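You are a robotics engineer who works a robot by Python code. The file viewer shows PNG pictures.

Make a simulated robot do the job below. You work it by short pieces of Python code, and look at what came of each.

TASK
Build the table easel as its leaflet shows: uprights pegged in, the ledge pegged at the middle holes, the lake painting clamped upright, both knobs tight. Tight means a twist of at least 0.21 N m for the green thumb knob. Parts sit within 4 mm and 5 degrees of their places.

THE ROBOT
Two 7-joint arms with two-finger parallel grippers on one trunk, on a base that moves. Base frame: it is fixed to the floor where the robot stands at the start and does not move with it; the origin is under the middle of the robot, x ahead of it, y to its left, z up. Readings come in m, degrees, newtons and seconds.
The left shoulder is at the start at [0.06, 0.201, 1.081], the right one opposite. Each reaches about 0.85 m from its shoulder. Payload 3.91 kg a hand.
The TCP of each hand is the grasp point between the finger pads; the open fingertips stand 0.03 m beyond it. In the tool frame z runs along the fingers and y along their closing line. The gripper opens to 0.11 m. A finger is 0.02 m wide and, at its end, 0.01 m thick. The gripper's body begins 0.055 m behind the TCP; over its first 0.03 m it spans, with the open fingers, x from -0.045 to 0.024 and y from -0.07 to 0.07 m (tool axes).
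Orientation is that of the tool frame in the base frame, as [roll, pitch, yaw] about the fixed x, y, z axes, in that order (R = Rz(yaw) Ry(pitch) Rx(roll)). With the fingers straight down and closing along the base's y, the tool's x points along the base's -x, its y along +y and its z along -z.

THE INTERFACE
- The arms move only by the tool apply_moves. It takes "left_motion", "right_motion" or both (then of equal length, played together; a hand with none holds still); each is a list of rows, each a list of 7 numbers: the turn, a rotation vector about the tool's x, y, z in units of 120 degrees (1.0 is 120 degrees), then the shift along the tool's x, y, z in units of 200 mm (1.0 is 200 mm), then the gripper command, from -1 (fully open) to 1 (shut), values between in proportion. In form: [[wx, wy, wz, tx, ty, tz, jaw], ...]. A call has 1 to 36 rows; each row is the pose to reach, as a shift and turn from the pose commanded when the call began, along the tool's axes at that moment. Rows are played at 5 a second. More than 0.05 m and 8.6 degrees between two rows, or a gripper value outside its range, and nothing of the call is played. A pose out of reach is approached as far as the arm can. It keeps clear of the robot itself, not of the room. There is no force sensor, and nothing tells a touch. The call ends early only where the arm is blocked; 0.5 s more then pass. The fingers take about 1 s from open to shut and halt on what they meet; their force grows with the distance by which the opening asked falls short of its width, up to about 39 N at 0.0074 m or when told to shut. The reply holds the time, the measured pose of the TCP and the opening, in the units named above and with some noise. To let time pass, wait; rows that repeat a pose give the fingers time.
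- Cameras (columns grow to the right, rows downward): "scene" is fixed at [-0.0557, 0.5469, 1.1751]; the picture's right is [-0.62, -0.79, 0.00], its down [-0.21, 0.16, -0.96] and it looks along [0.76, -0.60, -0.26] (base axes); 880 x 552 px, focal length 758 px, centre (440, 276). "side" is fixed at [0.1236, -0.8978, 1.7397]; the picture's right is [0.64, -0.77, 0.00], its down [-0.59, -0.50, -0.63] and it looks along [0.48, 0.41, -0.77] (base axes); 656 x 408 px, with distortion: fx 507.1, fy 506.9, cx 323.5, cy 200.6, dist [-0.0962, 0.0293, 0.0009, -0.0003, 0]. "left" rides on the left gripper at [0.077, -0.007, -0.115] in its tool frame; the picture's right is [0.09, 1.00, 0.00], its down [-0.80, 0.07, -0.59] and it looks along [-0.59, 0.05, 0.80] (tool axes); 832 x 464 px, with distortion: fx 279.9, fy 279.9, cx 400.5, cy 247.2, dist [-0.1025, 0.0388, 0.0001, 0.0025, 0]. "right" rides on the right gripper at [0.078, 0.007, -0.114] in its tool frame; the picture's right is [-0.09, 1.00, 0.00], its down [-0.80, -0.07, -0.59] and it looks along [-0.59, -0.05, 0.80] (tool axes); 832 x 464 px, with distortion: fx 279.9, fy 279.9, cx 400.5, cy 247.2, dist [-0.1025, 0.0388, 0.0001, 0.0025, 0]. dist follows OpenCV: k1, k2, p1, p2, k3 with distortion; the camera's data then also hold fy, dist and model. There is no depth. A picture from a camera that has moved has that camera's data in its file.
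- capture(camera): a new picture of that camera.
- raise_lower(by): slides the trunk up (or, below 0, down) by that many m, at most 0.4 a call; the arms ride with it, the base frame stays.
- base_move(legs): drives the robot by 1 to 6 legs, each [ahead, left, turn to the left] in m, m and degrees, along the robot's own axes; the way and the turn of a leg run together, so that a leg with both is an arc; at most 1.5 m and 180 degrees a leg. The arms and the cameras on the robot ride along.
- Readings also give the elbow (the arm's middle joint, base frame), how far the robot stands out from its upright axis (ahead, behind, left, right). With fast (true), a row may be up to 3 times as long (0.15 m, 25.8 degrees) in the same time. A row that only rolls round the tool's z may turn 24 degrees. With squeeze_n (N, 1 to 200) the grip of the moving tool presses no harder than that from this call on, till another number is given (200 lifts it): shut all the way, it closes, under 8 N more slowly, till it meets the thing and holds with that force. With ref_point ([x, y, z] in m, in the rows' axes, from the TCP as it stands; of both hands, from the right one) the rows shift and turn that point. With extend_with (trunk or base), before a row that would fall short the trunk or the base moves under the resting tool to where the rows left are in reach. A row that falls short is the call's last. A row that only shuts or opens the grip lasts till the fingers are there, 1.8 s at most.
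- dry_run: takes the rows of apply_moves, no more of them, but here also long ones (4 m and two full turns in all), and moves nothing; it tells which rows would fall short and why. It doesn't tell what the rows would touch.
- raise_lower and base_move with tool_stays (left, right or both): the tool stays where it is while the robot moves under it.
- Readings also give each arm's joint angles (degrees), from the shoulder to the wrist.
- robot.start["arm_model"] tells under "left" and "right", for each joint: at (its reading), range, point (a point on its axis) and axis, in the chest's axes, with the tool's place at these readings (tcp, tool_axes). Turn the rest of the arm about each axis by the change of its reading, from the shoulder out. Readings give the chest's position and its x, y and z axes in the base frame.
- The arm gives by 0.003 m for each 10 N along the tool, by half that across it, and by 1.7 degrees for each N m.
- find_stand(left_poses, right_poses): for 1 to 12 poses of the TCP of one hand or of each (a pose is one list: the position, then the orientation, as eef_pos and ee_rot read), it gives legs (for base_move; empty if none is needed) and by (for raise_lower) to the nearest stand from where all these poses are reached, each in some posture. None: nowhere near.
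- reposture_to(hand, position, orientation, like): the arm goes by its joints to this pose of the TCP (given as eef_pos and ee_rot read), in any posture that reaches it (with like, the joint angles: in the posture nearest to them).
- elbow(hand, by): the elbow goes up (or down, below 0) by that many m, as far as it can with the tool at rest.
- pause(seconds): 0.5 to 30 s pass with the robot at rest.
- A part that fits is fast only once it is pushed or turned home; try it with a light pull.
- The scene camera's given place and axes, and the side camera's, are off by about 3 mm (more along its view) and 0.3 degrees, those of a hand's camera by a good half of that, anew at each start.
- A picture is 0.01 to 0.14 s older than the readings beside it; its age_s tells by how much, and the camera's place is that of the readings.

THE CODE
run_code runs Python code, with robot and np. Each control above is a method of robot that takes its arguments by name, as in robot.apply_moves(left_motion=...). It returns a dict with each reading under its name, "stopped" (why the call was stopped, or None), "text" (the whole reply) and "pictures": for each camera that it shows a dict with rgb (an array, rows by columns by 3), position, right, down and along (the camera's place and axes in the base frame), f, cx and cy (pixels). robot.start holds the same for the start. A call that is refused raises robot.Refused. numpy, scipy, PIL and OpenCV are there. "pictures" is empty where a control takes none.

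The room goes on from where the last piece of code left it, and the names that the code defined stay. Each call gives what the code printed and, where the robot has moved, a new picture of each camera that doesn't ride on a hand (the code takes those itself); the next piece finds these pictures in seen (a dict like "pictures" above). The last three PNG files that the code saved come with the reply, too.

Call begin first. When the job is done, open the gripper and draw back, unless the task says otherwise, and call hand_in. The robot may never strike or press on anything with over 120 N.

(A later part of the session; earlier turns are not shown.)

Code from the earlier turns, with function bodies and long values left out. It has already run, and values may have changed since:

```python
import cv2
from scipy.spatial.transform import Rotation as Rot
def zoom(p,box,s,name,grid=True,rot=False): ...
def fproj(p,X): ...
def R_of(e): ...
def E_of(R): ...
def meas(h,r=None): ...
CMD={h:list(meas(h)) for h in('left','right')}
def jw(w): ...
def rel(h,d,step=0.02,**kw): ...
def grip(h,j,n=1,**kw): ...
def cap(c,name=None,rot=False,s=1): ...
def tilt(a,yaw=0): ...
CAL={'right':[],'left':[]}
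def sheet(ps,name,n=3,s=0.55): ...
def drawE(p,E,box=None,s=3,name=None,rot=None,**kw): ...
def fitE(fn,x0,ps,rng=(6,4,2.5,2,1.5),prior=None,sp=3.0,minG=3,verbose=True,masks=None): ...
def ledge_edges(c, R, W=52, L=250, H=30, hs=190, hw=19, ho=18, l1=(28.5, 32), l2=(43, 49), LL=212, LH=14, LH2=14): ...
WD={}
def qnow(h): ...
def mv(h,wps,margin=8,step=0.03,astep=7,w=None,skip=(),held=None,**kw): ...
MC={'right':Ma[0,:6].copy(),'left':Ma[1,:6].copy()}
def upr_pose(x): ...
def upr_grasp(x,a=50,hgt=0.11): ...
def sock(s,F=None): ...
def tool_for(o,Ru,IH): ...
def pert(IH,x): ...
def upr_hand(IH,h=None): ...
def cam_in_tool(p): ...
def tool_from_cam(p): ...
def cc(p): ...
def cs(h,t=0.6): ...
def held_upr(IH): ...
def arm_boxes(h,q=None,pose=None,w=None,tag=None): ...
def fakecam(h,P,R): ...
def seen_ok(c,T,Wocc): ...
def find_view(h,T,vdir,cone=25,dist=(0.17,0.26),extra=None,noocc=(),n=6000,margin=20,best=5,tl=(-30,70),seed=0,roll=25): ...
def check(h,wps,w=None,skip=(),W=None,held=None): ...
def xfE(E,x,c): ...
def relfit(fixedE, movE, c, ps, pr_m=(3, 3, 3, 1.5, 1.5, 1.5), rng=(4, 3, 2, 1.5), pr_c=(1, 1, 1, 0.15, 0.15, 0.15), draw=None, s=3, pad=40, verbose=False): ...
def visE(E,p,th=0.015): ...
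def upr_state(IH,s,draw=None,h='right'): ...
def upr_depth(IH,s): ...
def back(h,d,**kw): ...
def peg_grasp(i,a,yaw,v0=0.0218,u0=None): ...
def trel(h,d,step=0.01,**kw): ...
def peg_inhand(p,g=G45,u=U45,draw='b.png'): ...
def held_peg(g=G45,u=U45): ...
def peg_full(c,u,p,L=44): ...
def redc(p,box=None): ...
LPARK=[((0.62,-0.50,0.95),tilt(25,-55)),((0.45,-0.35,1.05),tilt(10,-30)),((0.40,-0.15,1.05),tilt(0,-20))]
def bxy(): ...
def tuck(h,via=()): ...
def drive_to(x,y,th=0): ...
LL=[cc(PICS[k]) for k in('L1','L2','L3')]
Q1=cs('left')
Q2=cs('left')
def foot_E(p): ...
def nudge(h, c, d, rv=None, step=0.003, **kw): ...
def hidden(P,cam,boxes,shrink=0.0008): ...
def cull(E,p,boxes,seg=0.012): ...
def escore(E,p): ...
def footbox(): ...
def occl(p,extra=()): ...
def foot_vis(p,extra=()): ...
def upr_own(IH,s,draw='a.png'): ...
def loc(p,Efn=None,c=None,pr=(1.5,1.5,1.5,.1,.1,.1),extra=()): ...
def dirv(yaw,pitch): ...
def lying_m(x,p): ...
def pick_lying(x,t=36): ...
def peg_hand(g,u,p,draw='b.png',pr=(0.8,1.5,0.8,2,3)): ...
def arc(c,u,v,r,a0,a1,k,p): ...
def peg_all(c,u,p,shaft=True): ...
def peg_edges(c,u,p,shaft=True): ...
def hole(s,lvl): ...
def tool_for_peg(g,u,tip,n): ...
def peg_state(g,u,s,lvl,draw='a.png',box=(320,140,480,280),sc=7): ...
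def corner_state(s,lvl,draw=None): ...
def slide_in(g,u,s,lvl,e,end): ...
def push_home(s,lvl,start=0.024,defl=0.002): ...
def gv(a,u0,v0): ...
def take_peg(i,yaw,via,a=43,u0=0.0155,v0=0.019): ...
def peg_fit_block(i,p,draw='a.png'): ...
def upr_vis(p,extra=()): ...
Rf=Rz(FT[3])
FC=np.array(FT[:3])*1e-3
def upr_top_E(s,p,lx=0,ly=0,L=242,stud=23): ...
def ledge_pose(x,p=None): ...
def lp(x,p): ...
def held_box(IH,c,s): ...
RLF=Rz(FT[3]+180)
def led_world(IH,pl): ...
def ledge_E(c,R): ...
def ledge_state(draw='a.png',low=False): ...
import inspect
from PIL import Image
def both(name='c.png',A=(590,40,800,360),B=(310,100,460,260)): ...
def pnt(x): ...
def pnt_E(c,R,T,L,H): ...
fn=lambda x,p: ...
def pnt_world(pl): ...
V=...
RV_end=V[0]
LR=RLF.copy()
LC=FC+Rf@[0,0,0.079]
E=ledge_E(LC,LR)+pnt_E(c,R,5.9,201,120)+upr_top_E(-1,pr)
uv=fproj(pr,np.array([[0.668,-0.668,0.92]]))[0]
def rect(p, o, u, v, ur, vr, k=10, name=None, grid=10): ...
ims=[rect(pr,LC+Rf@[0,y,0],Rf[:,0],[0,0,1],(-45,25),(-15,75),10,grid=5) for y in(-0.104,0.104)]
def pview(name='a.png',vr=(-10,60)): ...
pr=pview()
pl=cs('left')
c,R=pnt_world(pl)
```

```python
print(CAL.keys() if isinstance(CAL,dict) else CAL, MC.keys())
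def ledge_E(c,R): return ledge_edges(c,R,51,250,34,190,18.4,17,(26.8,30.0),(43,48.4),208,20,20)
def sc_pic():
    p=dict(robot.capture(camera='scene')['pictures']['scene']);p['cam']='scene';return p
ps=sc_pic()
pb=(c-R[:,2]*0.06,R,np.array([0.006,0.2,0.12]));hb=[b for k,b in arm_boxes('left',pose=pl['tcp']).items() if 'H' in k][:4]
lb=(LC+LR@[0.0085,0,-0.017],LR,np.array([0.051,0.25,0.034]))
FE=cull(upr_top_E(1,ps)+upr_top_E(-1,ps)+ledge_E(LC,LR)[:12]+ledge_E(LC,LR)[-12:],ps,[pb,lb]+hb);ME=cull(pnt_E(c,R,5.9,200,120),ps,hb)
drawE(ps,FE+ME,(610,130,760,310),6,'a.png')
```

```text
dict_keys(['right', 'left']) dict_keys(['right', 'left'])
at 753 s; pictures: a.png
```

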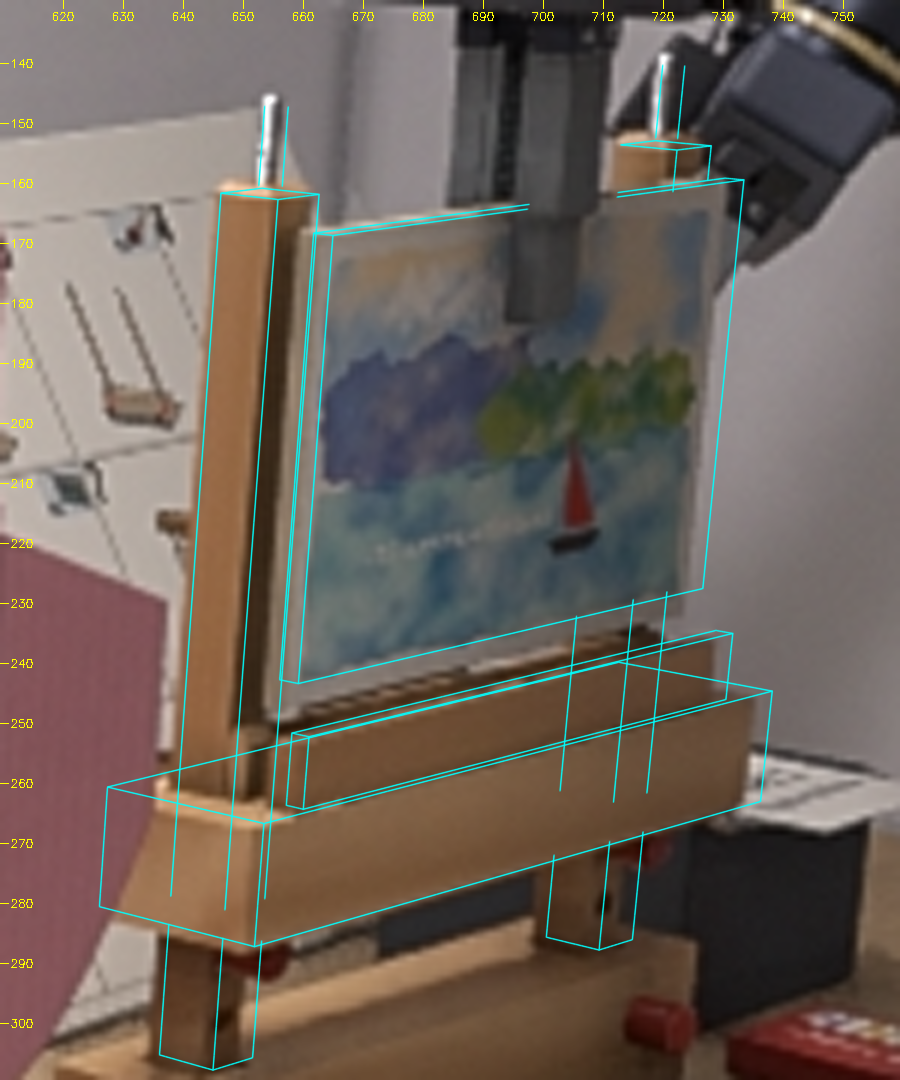

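```python
pr_end=pr
WD['held']=(c-R[:,2]*0.065,R,np.array([0.006,0.21,0.135]))
T=[[0.668,-0.675,0.87],[0.668,-0.46,0.87],[0.668,-0.675,1.03],[0.668,-0.46,1.03]]
V=find_view('right',T,(1,0.15,-0.35),cone=22,dist=(0.20,0.32),noocc=('held','ledge','uR','uL','leftH0','leftH1','leftH2','leftH3'),n=9000,margin=20,tl=(0,100),roll=40)
for v in V[:4]: print(check('right',[((0.62,-0.80,1.0),None),((0.52,-0.74,1.02),R_of([166,52,-120])),v]))
```

```text
107 [ 0.5569 -0.6479  1.0337] [-150.   44. -171.] [-83.  31. -52. 136. 102. -40. -77.] (38.0, 'leftH4') 0.261 [ 0.91  0.13 -0.39]
108 [ 0.561  -0.6357  1.0458] [-152.   47. -169.] [-67.  21. -30. 137.  92. -50. -71.] (42.8, 'leftH4') 0.263 [ 0.9   0.12 -0.41]
120 [ 0.5546 -0.6691  1.0532] [-152.   36. -169.] [ -99.   74. -101.  134.   58.   31.  -37.] (40.4, 'leftH4') 0.284 [ 0.84  0.23 -0.49]
122 [ 0.5227 -0.6359  1.0537] [-156.   47. -177.] [-97.  24. -56. 139. 108. -45. -75.] (58.3, 'leftH4') 0.298 [ 0.91  0.07 -0.4 ]
128 [ 0.5134 -0.6295  1.0587] [-167.   44.  165.] [-110.   89. -105.  135.   55.   45.   -5.] (49.4, 'leftH4') 0.303 [ 0.89 -0.01 -0.45]
check right [(38.0, 'leftH4'), (46.4, 'leftH5'), (51.6, 'uR'), (52.5, 'held')] ikerr 0.0001 lim 6 q [-18.  22.  23. 136.  90. -71. -73.]
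38.0
check right [(42.8, 'leftH4'), (45.3, 'leftH1'), (50.2, 'leftH5'), (51.6, 'uR')] ikerr 0.0001 lim 6 q [-71.  22. -35. 137.  93. -48. -71.]
42.8
check right [(40.4, 'leftH4'), (46.8, 'leftH5'), (51.6, 'uR'), (52.5, 'held')] ikerr 0.0002 lim 10 q [ 81. -34. 101. 134. -50.  26.  63.]
40.4
check right [(51.6, 'uR'), (52.5, 'held'), (58.3, 'leftH4'), (63.7, 'ledge')] ikerr 0.0001 lim 3 q [ 71. -39. 105. 139. 122. -30. -87.]
51.6
at 753 s; pictures: none, as the robot has not moved
```

```python
RV_ob=(np.array([0.53,-0.665,1.01]),R_of([168,55,-124]))
mv('right',[((0.62,-0.80,1.0),None),RV_ob],margin=20)
pr_ob=cs('right')
def PE(x): # painting in ledge frame: dx,dy,dz(top), rx,ry,rz, L,H
    return pnt_E(LC+Rf@(np.array(x[:3])*1e-3),Rot.from_rotvec(np.radians(x[3:6])).as_matrix()@Rf,5.9,x[6],x[7])
x0=[-20,2,153,0,0,0,200,130]
pb=(c-R[:,2]*0.065,R,np.array([0.006,0.2,0.13]))
def FEs(p): return cull(upr_top_E(1,p)+upr_top_E(-1,p)+ledge_E(LC,LR)[:12]+ledge_E(LC,LR)[-12:],p,[pb,lb]+hb)
drawE(pr_ob,FEs(pr_ob)+PE(x0),(130,0,450,300),3.4,'a.png')
```

```text
check right [(51.6, 'uR'), (52.5, 'held'), (63.7, 'ledge'), (99.3, 'leftH1')] ikerr 0.0 lim 22 q [ -19.   17.  -47.  130.   62.   60. -137.]
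right pos [ 0.53   -0.6649  1.0119] rot [167.9, 54.9, -124.4] w 0.1102 q [-20.0, 16.5, -48.3, 129.9, 62.0, 59.7, -135.9] | err mm [0.  0.1 1.9] deg [-0.05  0.1  -0.32]
at 757 s; pictures: scene, side, a.png
```

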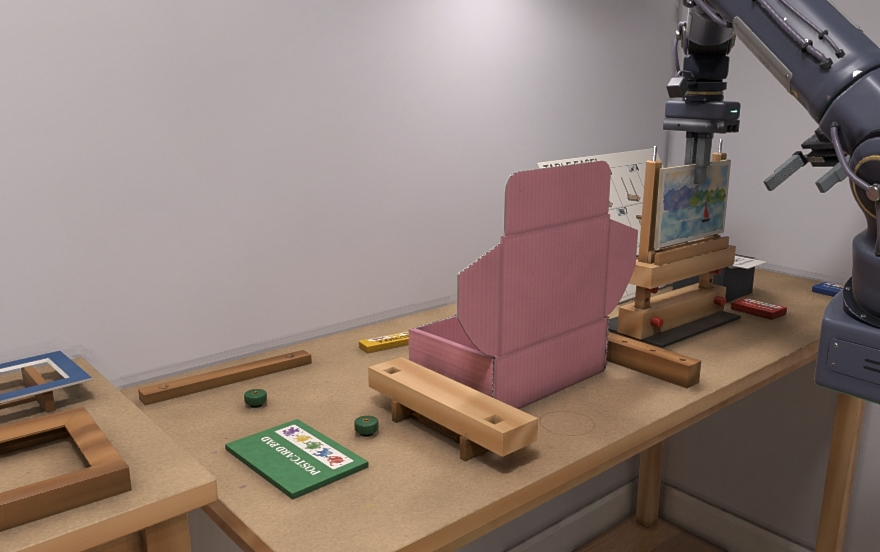

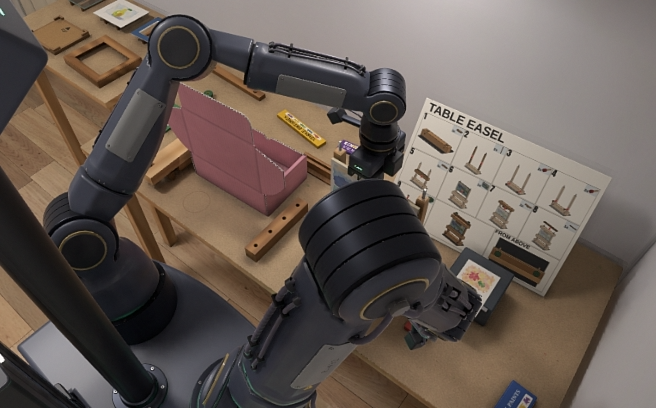

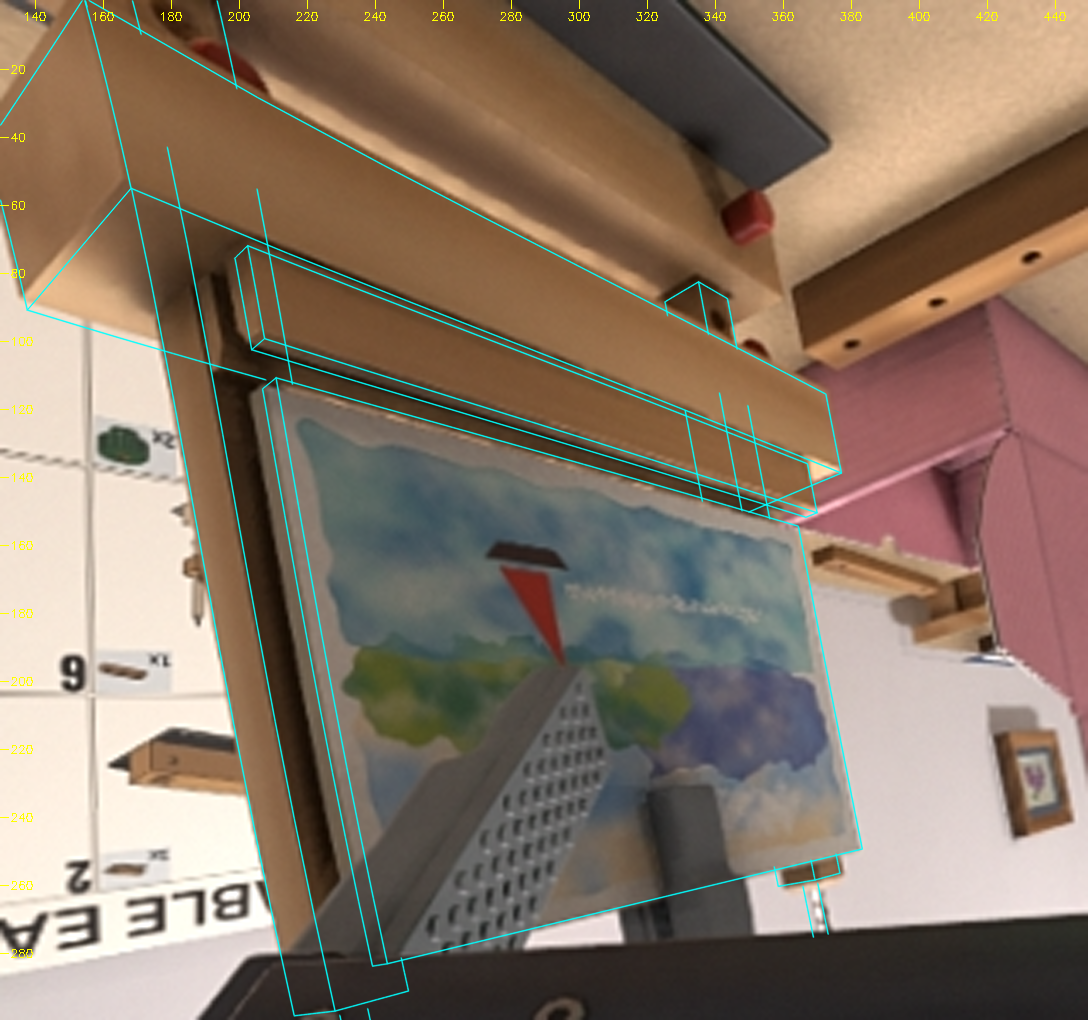

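```python
def FEs(p): return cull(ledge_E(LC,LR)[:12]+ledge_E(LC,LR)[-12:],p,[pb,lb]+hb+[WD['uR'],WD['uL']])
def pfit(pics,x0,prior=(3,4,3,.5,.5,.5,3,4),draw='a.png'):
    FE=[FEs(p) for p in pics];idx={id(p):i for i,p in enumerate(pics)}
    def fn(x,p):
        i=idx[id(p)];return xfE(FE[i]+PE(x[:8]),x[8+6*i:14+6*i],LC)
    x=fitE(fn,list(x0)+[0]*6*len(pics),pics,prior=list(prior)+[2,2,2,.3,.3,.3]*len(pics),rng=(5,3,2,1.5))
    return x,fn
x,fnn=pfit([pr_ob,pr_end],[-20,-1,153,0,0,0,202,127])
Image.fromarray(np.hstack([drawE(pr_ob,fnn(x,pr_ob),(130,0,400,290),3.2),drawE(pr_end,fnn(x,pr_end),(540,0,810,290),3.2)])).save('a.png')
```

```text
fit [-18.77   2.16 154.37   0.18  -0.47  -0.06 202.7  130.25  -1.    -1.17  -1.05  -0.04   0.37   0.04   0.09   1.85  -0.97  -0.12   0.15  -0.77] n 876 med 0.24 sd [0.69 0.94 0.36 0.15 0.19 0.25 1.47 0.44 0.37 0.19 0.31 0.08 0.15 0.09 0.13 0.49 0.55 0.2  0.18 0.08]
at 757 s; pictures: a.png
```

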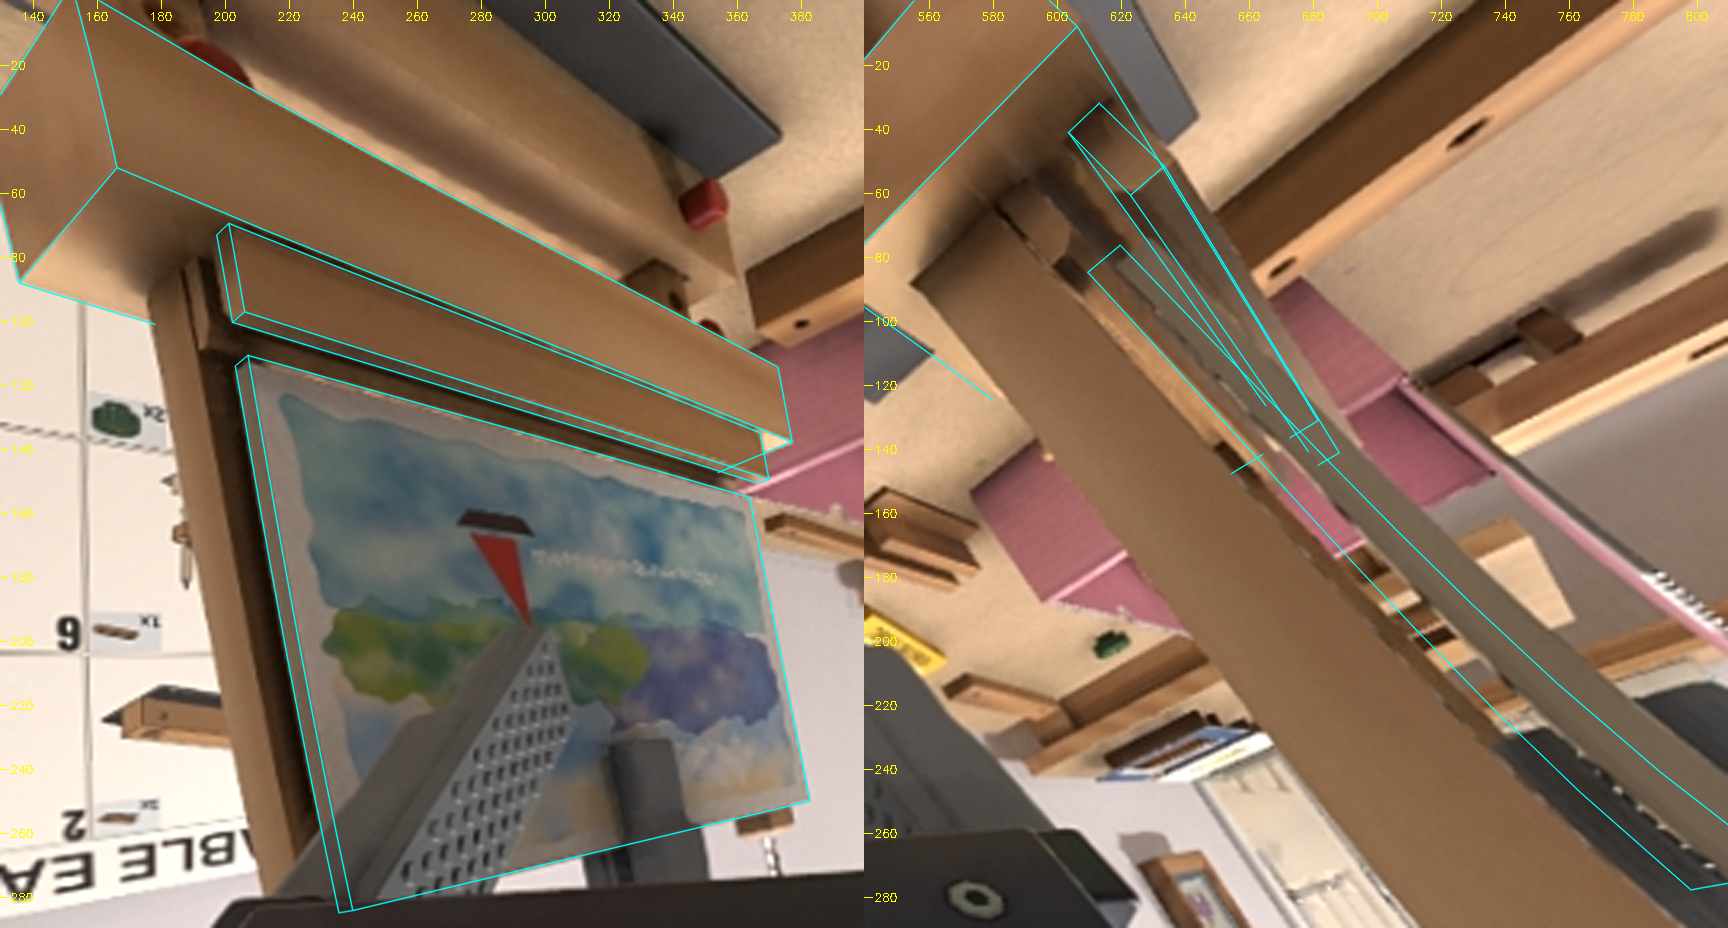

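```python
x,fnn=pfit([pr_ob],[-19.6,0,153,0,0,0,203,127],prior=(.3,4,3,.3,.1,.1,4,4))
def camfix(p,xx,c):
    # move the camera by the inverse of the fitted world perturbation
    R=Rot.from_rotvec(np.radians(xx[3:6])).as_matrix();t=np.array(xx[:3])*1e-3+c-R@c;q=dict(p)
    q['position']=R.T@(np.array(p['position'])-t)
    for k in('right','down','along'): q[k]=R.T@np.array(p[k])
    return q
pq=camfix(pr_ob,x[8:14],LC)
a=rect(pq,LC+Rf@[-0.0226,0,0],-Rf[:,1],[0,0,1],(-130,130),(-10,170),6,grid=10)
Image.fromarray(a).save('a.png')
b=rect(pq,LC+Rf@[-0.0314,0,0],-Rf[:,1],[0,0,1],(-135,135),(-40,40),6,grid=10,name='b.png')
```

```text
fit [-19.62   0.71 154.29   0.1   -0.01  -0.03 201.42 129.08  -1.04  -1.21  -0.99  -0.05   0.31   0.01] n 636 med 0.2 sd [0.3  0.62 0.43 0.13 0.1  0.1  0.92 0.49 0.39 0.21 0.34 0.08 0.15 0.09]
at 757 s; pictures: a.png, b.png
```

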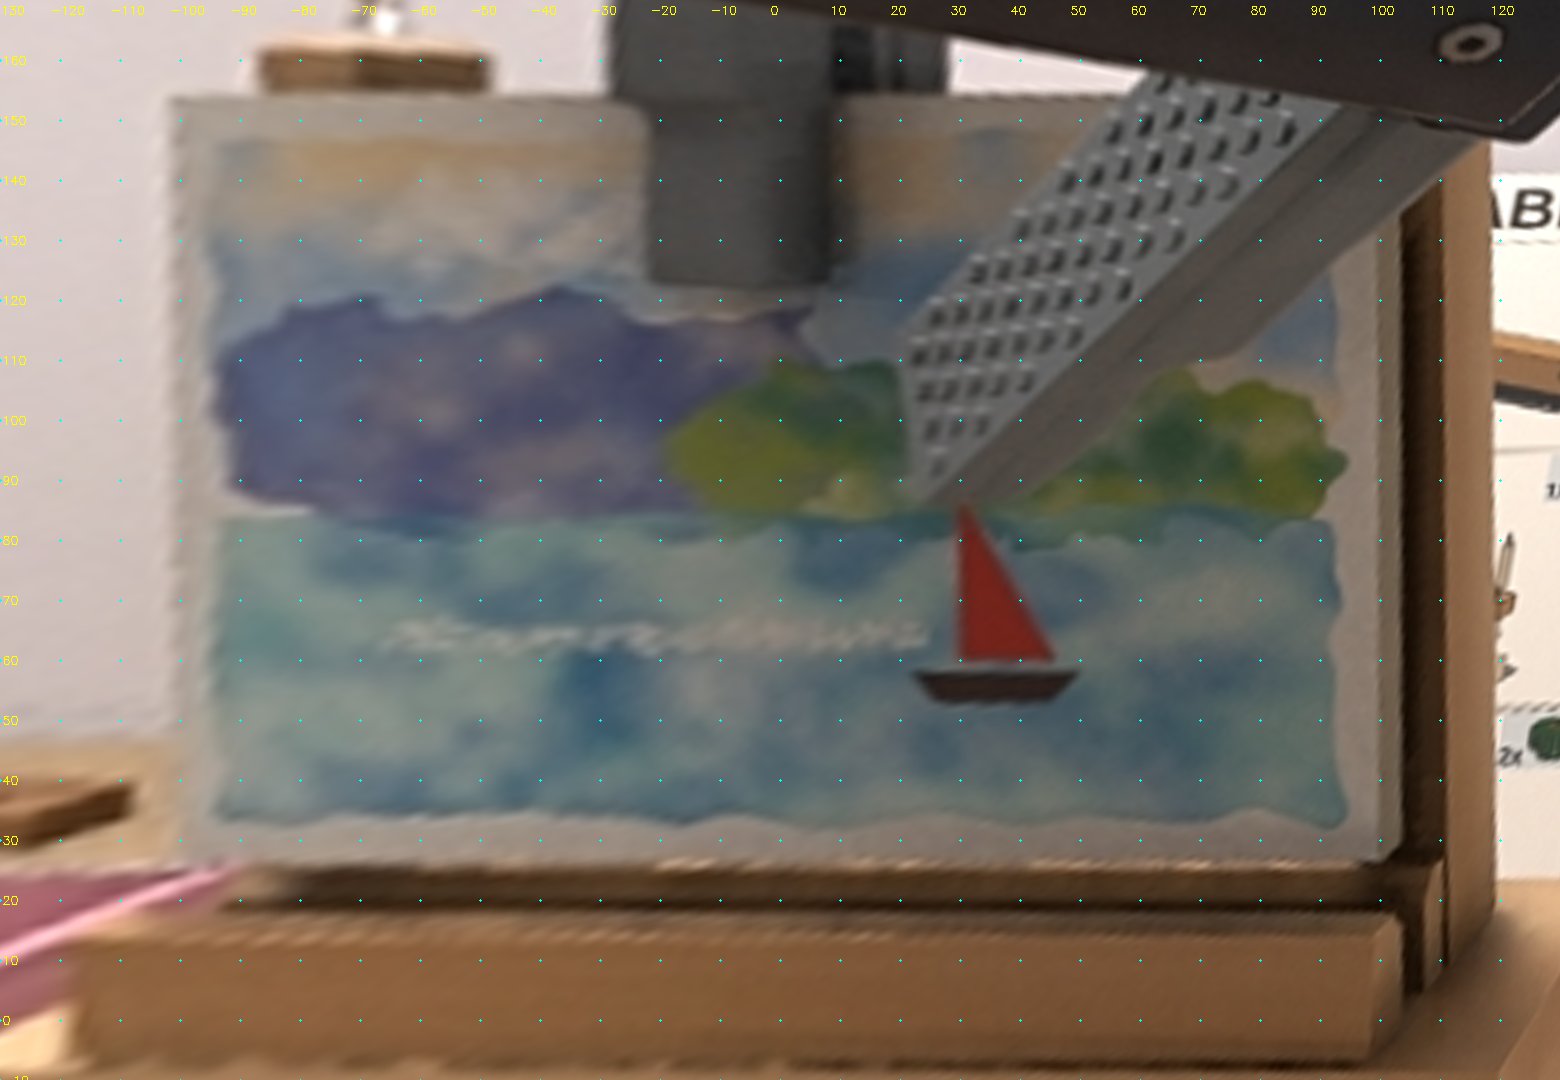

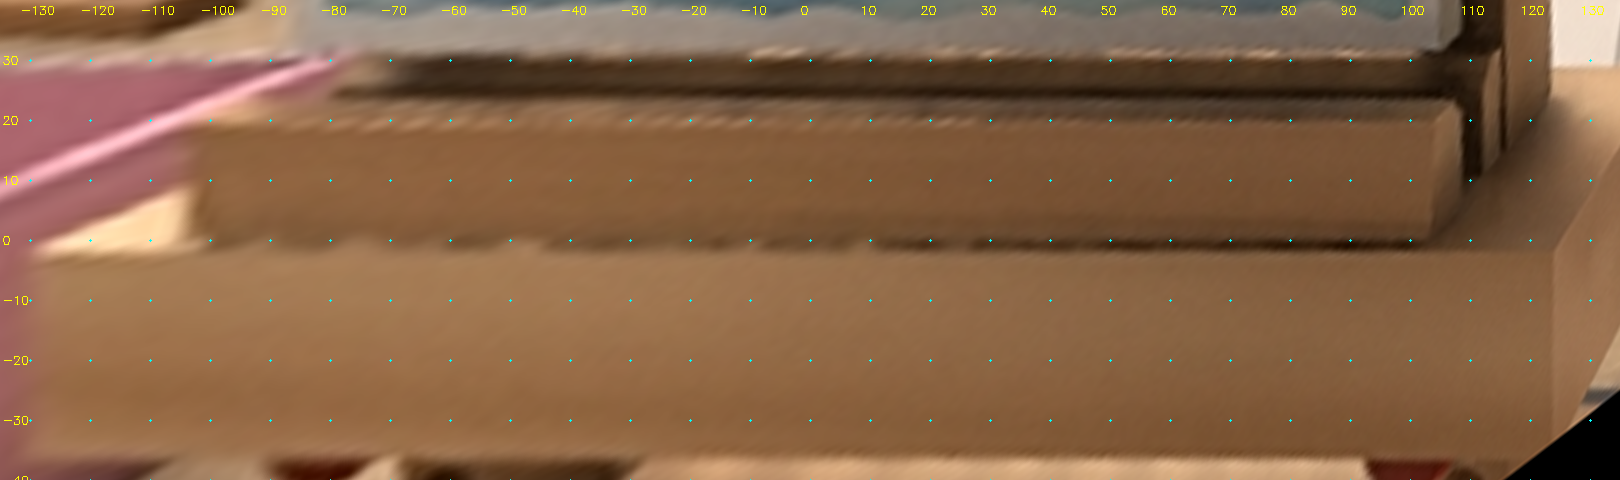

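```python
for d in [0.005,0.005,0.005,0.005,0.003,0.002,0.002,0.0015,0.0015]:
    rel('left',(0,0,-d),0.0025,quiet=True)
    pl=cs('left'); e=pl['tcp'][0]-CMD['left'][0]; m=meas('left'); c,R=pnt_world(pl)
    print(np.round(e*1e3,1),np.round((m[0]-CMD['left'][0])*1e3,1), np.round(m[0],4), np.round(Rf.T@(c-LC)*1e3,1))
    if (e[2]+(m[0]-CMD['left'][0])[2])/2>0.0028: break
pr=cs('right')
a=rect(pr,LC+Rf@[-0.0226,0,0],-Rf[:,1],[0,0,1],(-130,130),(-30,170),5,grid=10,name='a.png')
```

```text
[-0.  -0.1  0.7] [-1.  -0.7  0.5] [ 0.6647 -0.5683  1.0185] [-21.3  -0.6 148.4]
[1.1 0.2 0.9] [-1.  -1.   2.1] [ 0.6647 -0.5686  1.0151] [-20.2  -0.2 143.6]
[-0.1  1.3 -0.3] [-0.5  0.7 -0.1] [ 0.6652 -0.5669  1.0079] [-21.4   0.9 137.4]
[ 1.7  1.3 -0.2] [0.1 0.9 0.2] [ 0.6658 -0.5667  1.0032] [-19.6   0.9 132.5]
[-0.1  1.8 -0.5] [0.2 0.3 1.8] [ 0.6659 -0.5673  1.0018] [-21.4   1.3 129.2]
[-0.3  1.5  0.2] [ 0.1 -0.1  0.8] [ 0.6658 -0.5677  0.9988] [-21.5   1.1 127.9]
[0.1 2.4 0.7] [-0.4 -0.6 -0.1] [ 0.6653 -0.5682  0.9959] [-21.1   1.9 126.4]
[0.3 2.1 2.1] [-0.2 -0.9  1.3] [ 0.6655 -0.5685  0.9958] [-20.9   1.6 126.3]
[1.  1.2 2.9] [0.6 0.1 3.2] [ 0.6663 -0.5675  0.9962] [-20.3   0.8 125.6]
at 769 s; pictures: scene, side, a.png
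```

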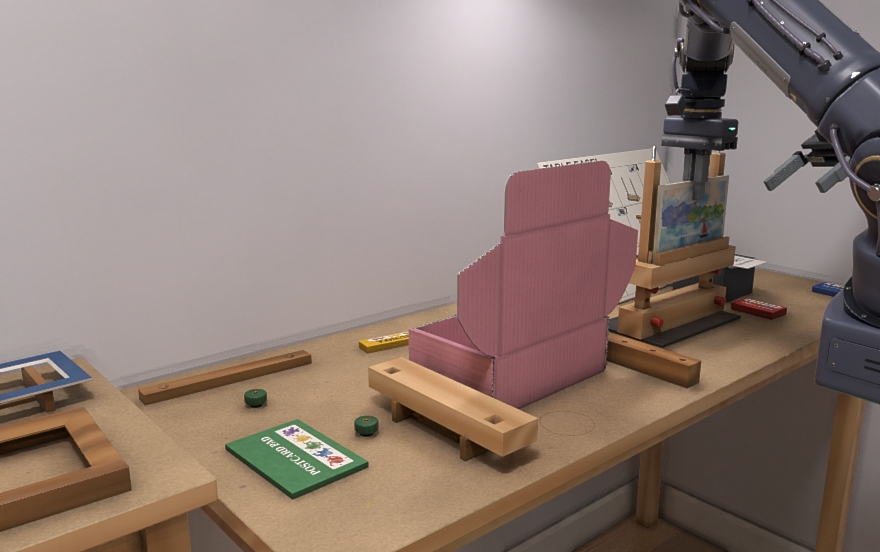

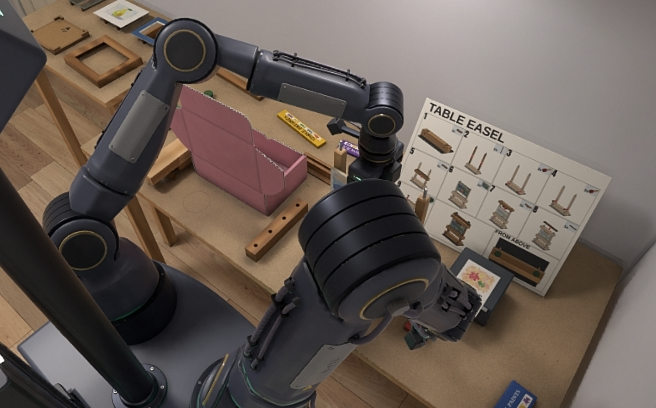

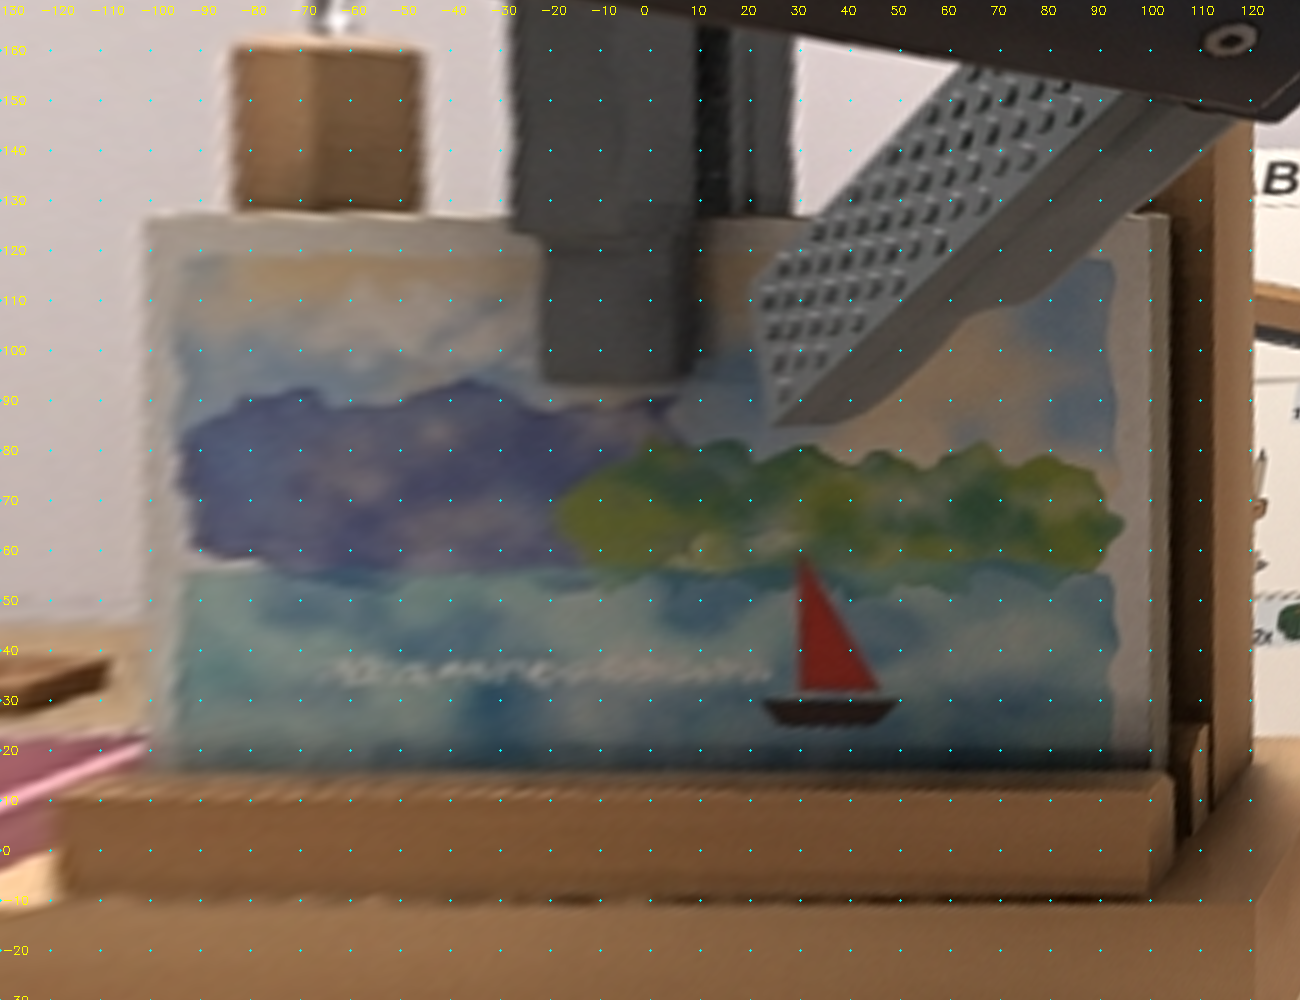

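```python
rel('left',(0,0,0.002),0.002,quiet=True)
grip('left',jw(0.03))
rel('left',(0,0,0.05),0.008,quiet=True)
rel('left',(0,0,0.07),0.02)
WD.pop('held');WD['paint']=(LC+Rf@[-0.0194,0,0.0635],Rf,np.array([0.008,0.204,0.128]))
pl=cs('left');pr=cs('right')
x,fnn=pfit([pr],[-19.6,0,127,0,0,0,202,127],prior=(.3,4,3,.3,.5,.1,2,.1))
a=rect(pr,LC+Rf@[-0.0226,0,0],-Rf[:,1],[0,0,1],(-130,130),(-30,170),5,grid=10,name='a.png')
zoom(pl,(250,0,550,300),3,'b.png')
```

```text
left pos [ 0.6661 -0.5673  0.9964] rot [-179.9, -0.1, 91.0] w 0.0305 q [-19.7, 56.2, 26.6, 72.0, -39.4, 73.8, -33.4] | err mm [0.4 0.3 1.4] deg [0.1 0.1 0.3]
left pos [ 0.6641 -0.5687  1.1163] rot [-179.9, -0.1, 91.0] w 0.0305 q [-23.7, 50.7, 30.1, 59.6, -36.4, 90.8, -37.1] | err mm [-1.6 -1.1  1.3] deg [0.1 0.1 0.3]
fit [-19.85  -1.33 126.83  -0.11   1.18  -0.02 200.95 127.05  -1.88  -1.5   -0.92  -0.05  -0.93   0.04] n 660 med 0.28 sd [0.29 0.55 0.3  0.13 0.21 0.1  0.97 0.1  0.36 0.19 0.3  0.08 0.15 0.09]
at 775 s; pictures: scene, side, a.png, b.png
```

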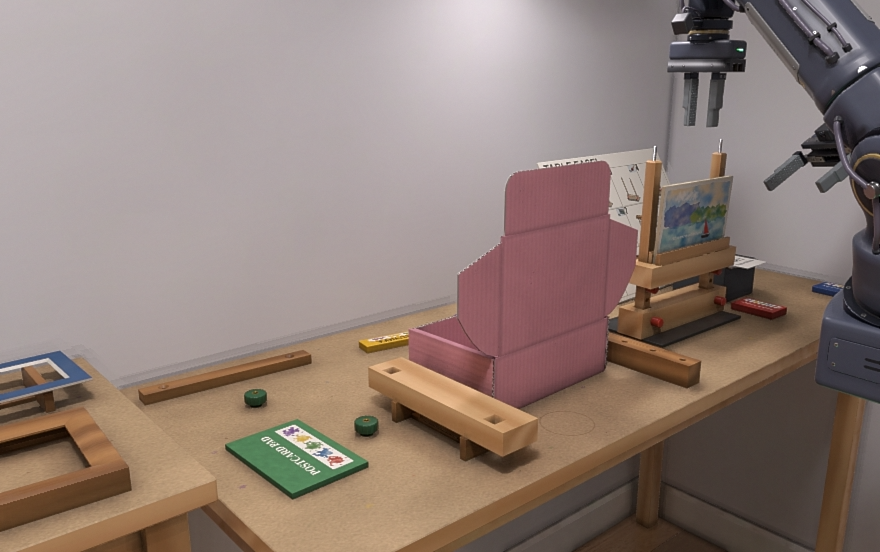

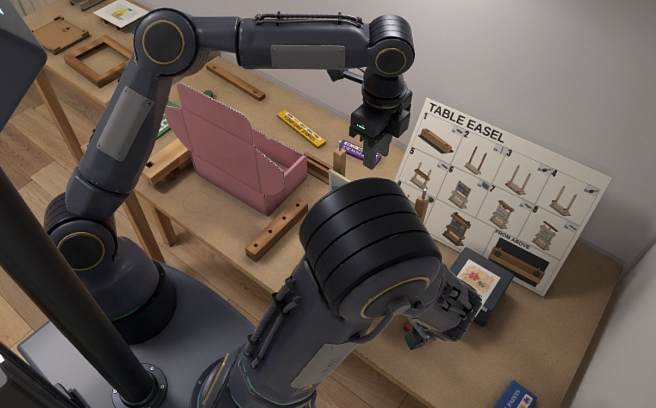

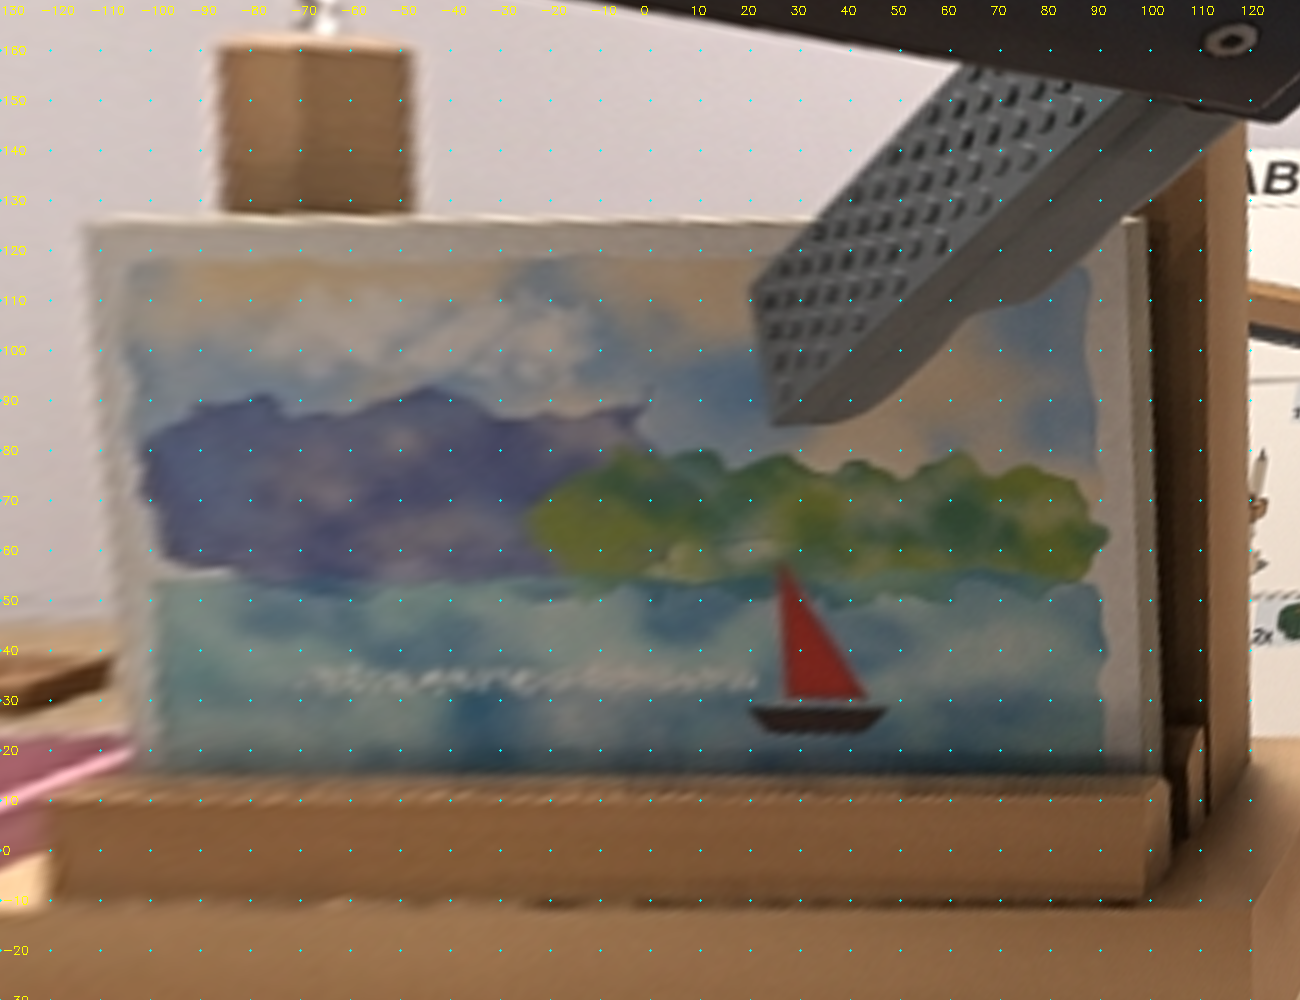

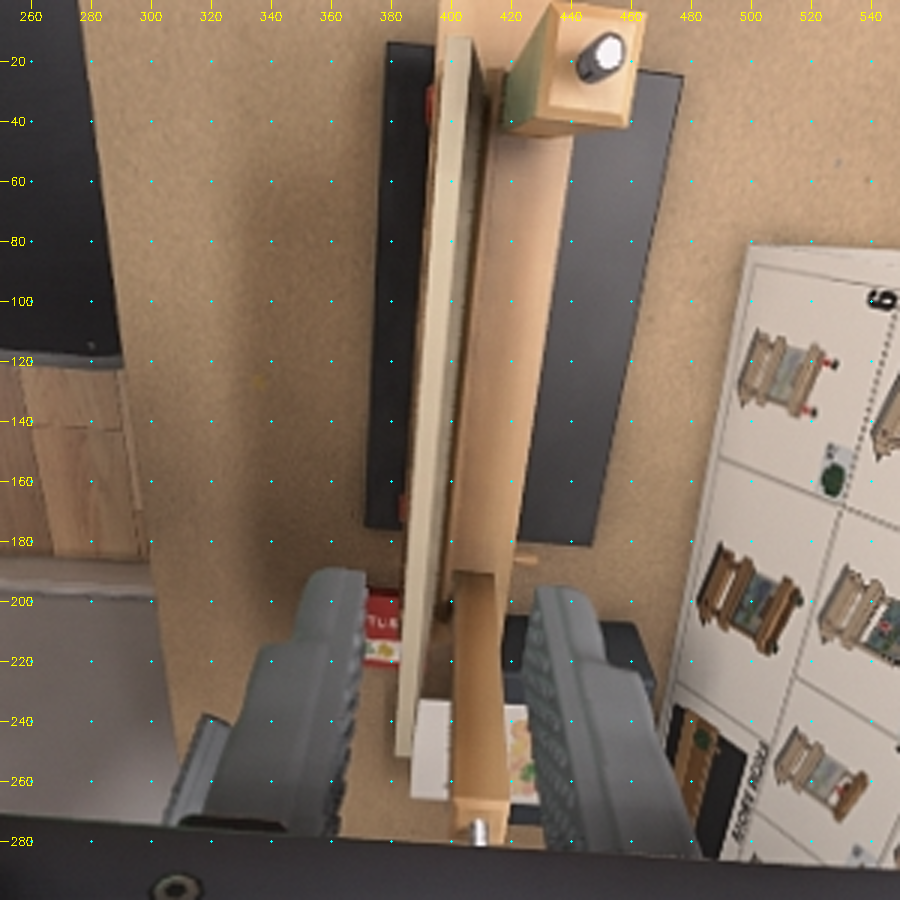

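```python
for k in ['clamp','lid','pink','topbar']+['flap%d'%i for i in range(6)]: print(k,np.round(WD[k][0],3),np.round(E_of(WD[k][1])),np.round(WD[k][2],3))
print(LPARK)
sheet(list(LL)+[Q1,Q2],'a.png',n=3,s=0.75) if isinstance(LL,(list,tuple)) else print(type(LL))
print(qnow('right'),bxy())
```

```text
clamp [0.612 0.012 0.77 ] [0. 0. 2.] [0.25 0.06 0.06]
lid [ 0.612 -0.177  0.9  ] [0. 0. 5.] [0.008 0.235 0.315]
pink [ 0.688 -0.172  0.784] [0. 0. 5.] [0.155 0.25  0.084]
topbar [0.935 0.148 0.749] [ 0.  0. -2.] [0.028 0.25  0.014]
flap0 [ 0.612 -0.178  0.832] [0. 0. 5.] [0.008 0.286 0.015]
flap1 [ 0.612 -0.178  0.85 ] [0. 0. 5.] [0.008 0.322 0.02 ]
flap2 [ 0.612 -0.178  0.87 ] [0. 0. 5.] [0.008 0.346 0.02 ]
flap3 [ 0.612 -0.178  0.89 ] [0. 0. 5.] [0.008 0.362 0.02 ]
flap4 [ 0.612 -0.178  0.928] [0. 0. 5.] [0.008 0.372 0.055]
flap5 [ 0.612 -0.178  0.968] [0. 0. 5.] [0.008 0.33  0.025]
[((0.62, -0.5, 0.95), array([[-0.5198,  0.8192,  0.2424],
       [ 0.7424,  0.5736, -0.3462],
       [-0.4226,  0.    , -0.9063]])), ((0.45, -0.35, 1.05), array([[-0.8529,  0.5   ,  0.1504],
       [ 0.4924,  0.866 , -0.0868],
       [-0.1736,  0.    , -0.9848]])), ((0.4, -0.15, 1.05), array([[-0.9397,  0.342 ,  0.    ],
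       [ 0.342 ,  0.9397,  0.    ],
       [ 0.    ,  0.    , -1.    ]]))]
[ -19.9   16.7  -48.2  129.8   62.    59.8 -135.9] [ 0.1705 -0.4973  0.1   ]
at 775 s; pictures: a.png
```

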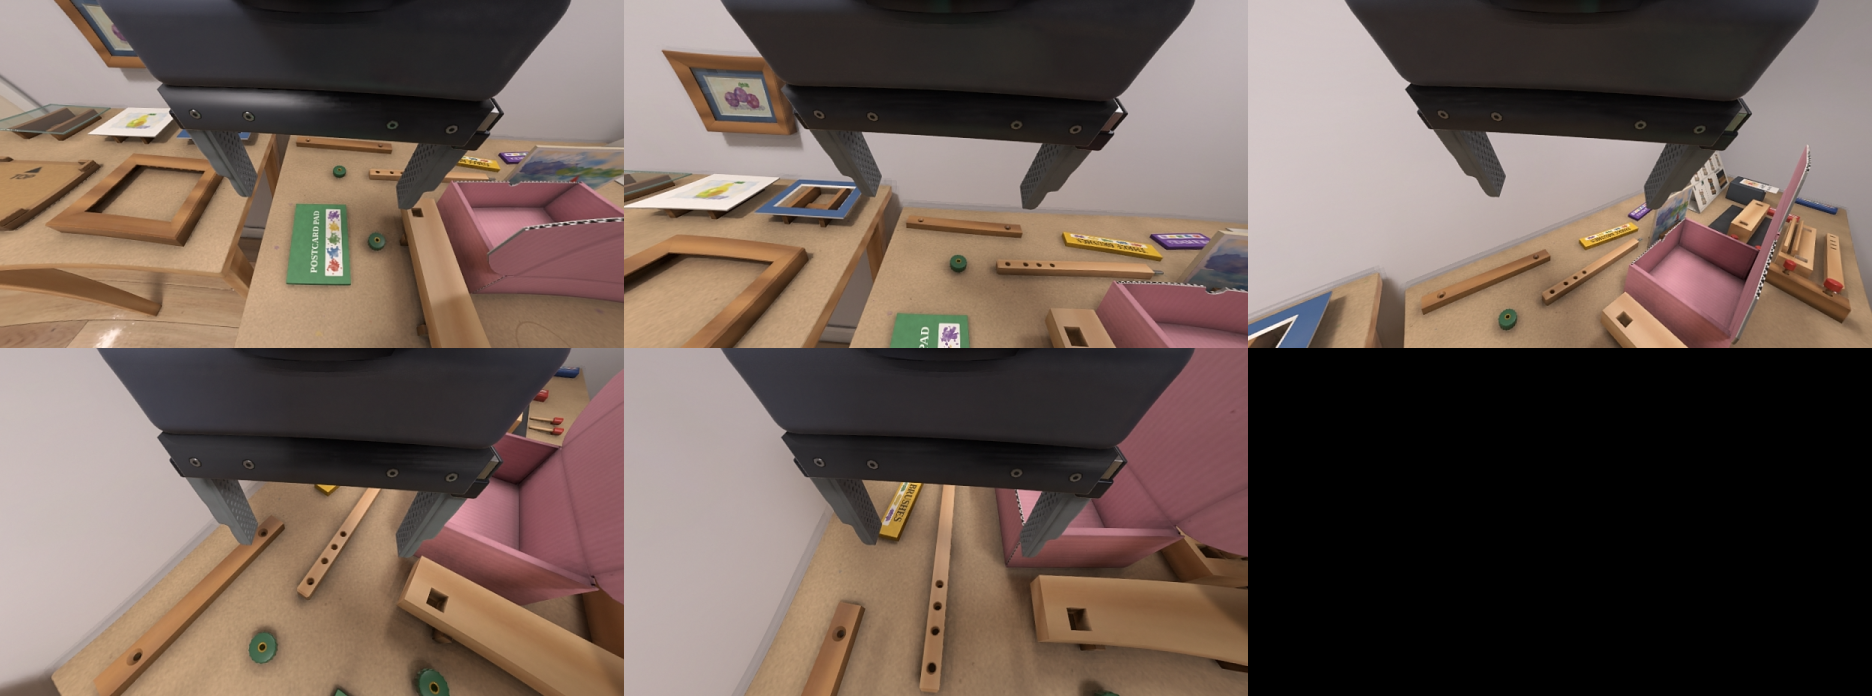

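```python
grip('left',jw(0.09),quiet=True)
mv('left',[((0.62,-0.50,1.16),tilt(0,-80)),((0.54,-0.25,1.17),tilt(10,-40)),((0.52,0.04,1.12),tilt(15,0))],margin=20)
CV=[cs('left')]
mv('left',[((0.54,0.07,0.93),tilt(20,0))],margin=20);CV.append(cs('left'))
mv('left',[((0.50,0.03,0.88),tilt(30,0))],margin=20);CV.append(cs('left'))
sheet(CV,'a.png',n=2,s=1.0)
```

```text
check left [(61.9, 'uL'), (69.8, 'lid'), (93.9, 'uR'), (97.9, 'paint')] ikerr 0.0002 lim 24 q [ 35.   3. -11.  86.  -2.  65. -48.]
left pos [0.5203 0.0405 1.1212] rot [179.9, 15.0, 179.8] w 0.0901 q [31.6, 3.0, -14.1, 86.7, -2.2, 65.5, -47.7] | err mm [0.3 0.5 1.2] deg [ 0.1  -0.   -0.17]
check left [(34.0, 'flap4'), (36.3, 'flap3'), (46.0, 'flap5'), (47.4, 'flap2')] ikerr 0.0 lim 52 q [ 45.  23. -12.  95.  17.  35. -70.]
left pos [0.5357 0.069  0.9318] rot [180.0, 19.8, 179.9] w 0.0901 q [47.0, 22.4, -9.4, 95.9, 15.3, 35.3, -68.8] | err mm [-4.3 -1.   1.8] deg [ 0.   0.2 -0.1]
check left [(39.0, 'flap4'), (39.9, 'flap3'), (46.0, 'flap2'), (49.0, 'clamp')] ikerr 0.0 lim 40 q [  73.   24.   13.  112.   42.   18. -105.]
left pos [0.4975 0.0277 0.8821] rot [179.9, 29.8, -179.9] w 0.0901 q [73.1, 23.1, 13.3, 112.4, 42.4, 18.5, -104.9] | err mm [-2.5 -2.3  2.1] deg [0.09 0.2  0.15]
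at 786 s; pictures: scene, side, a.png
```

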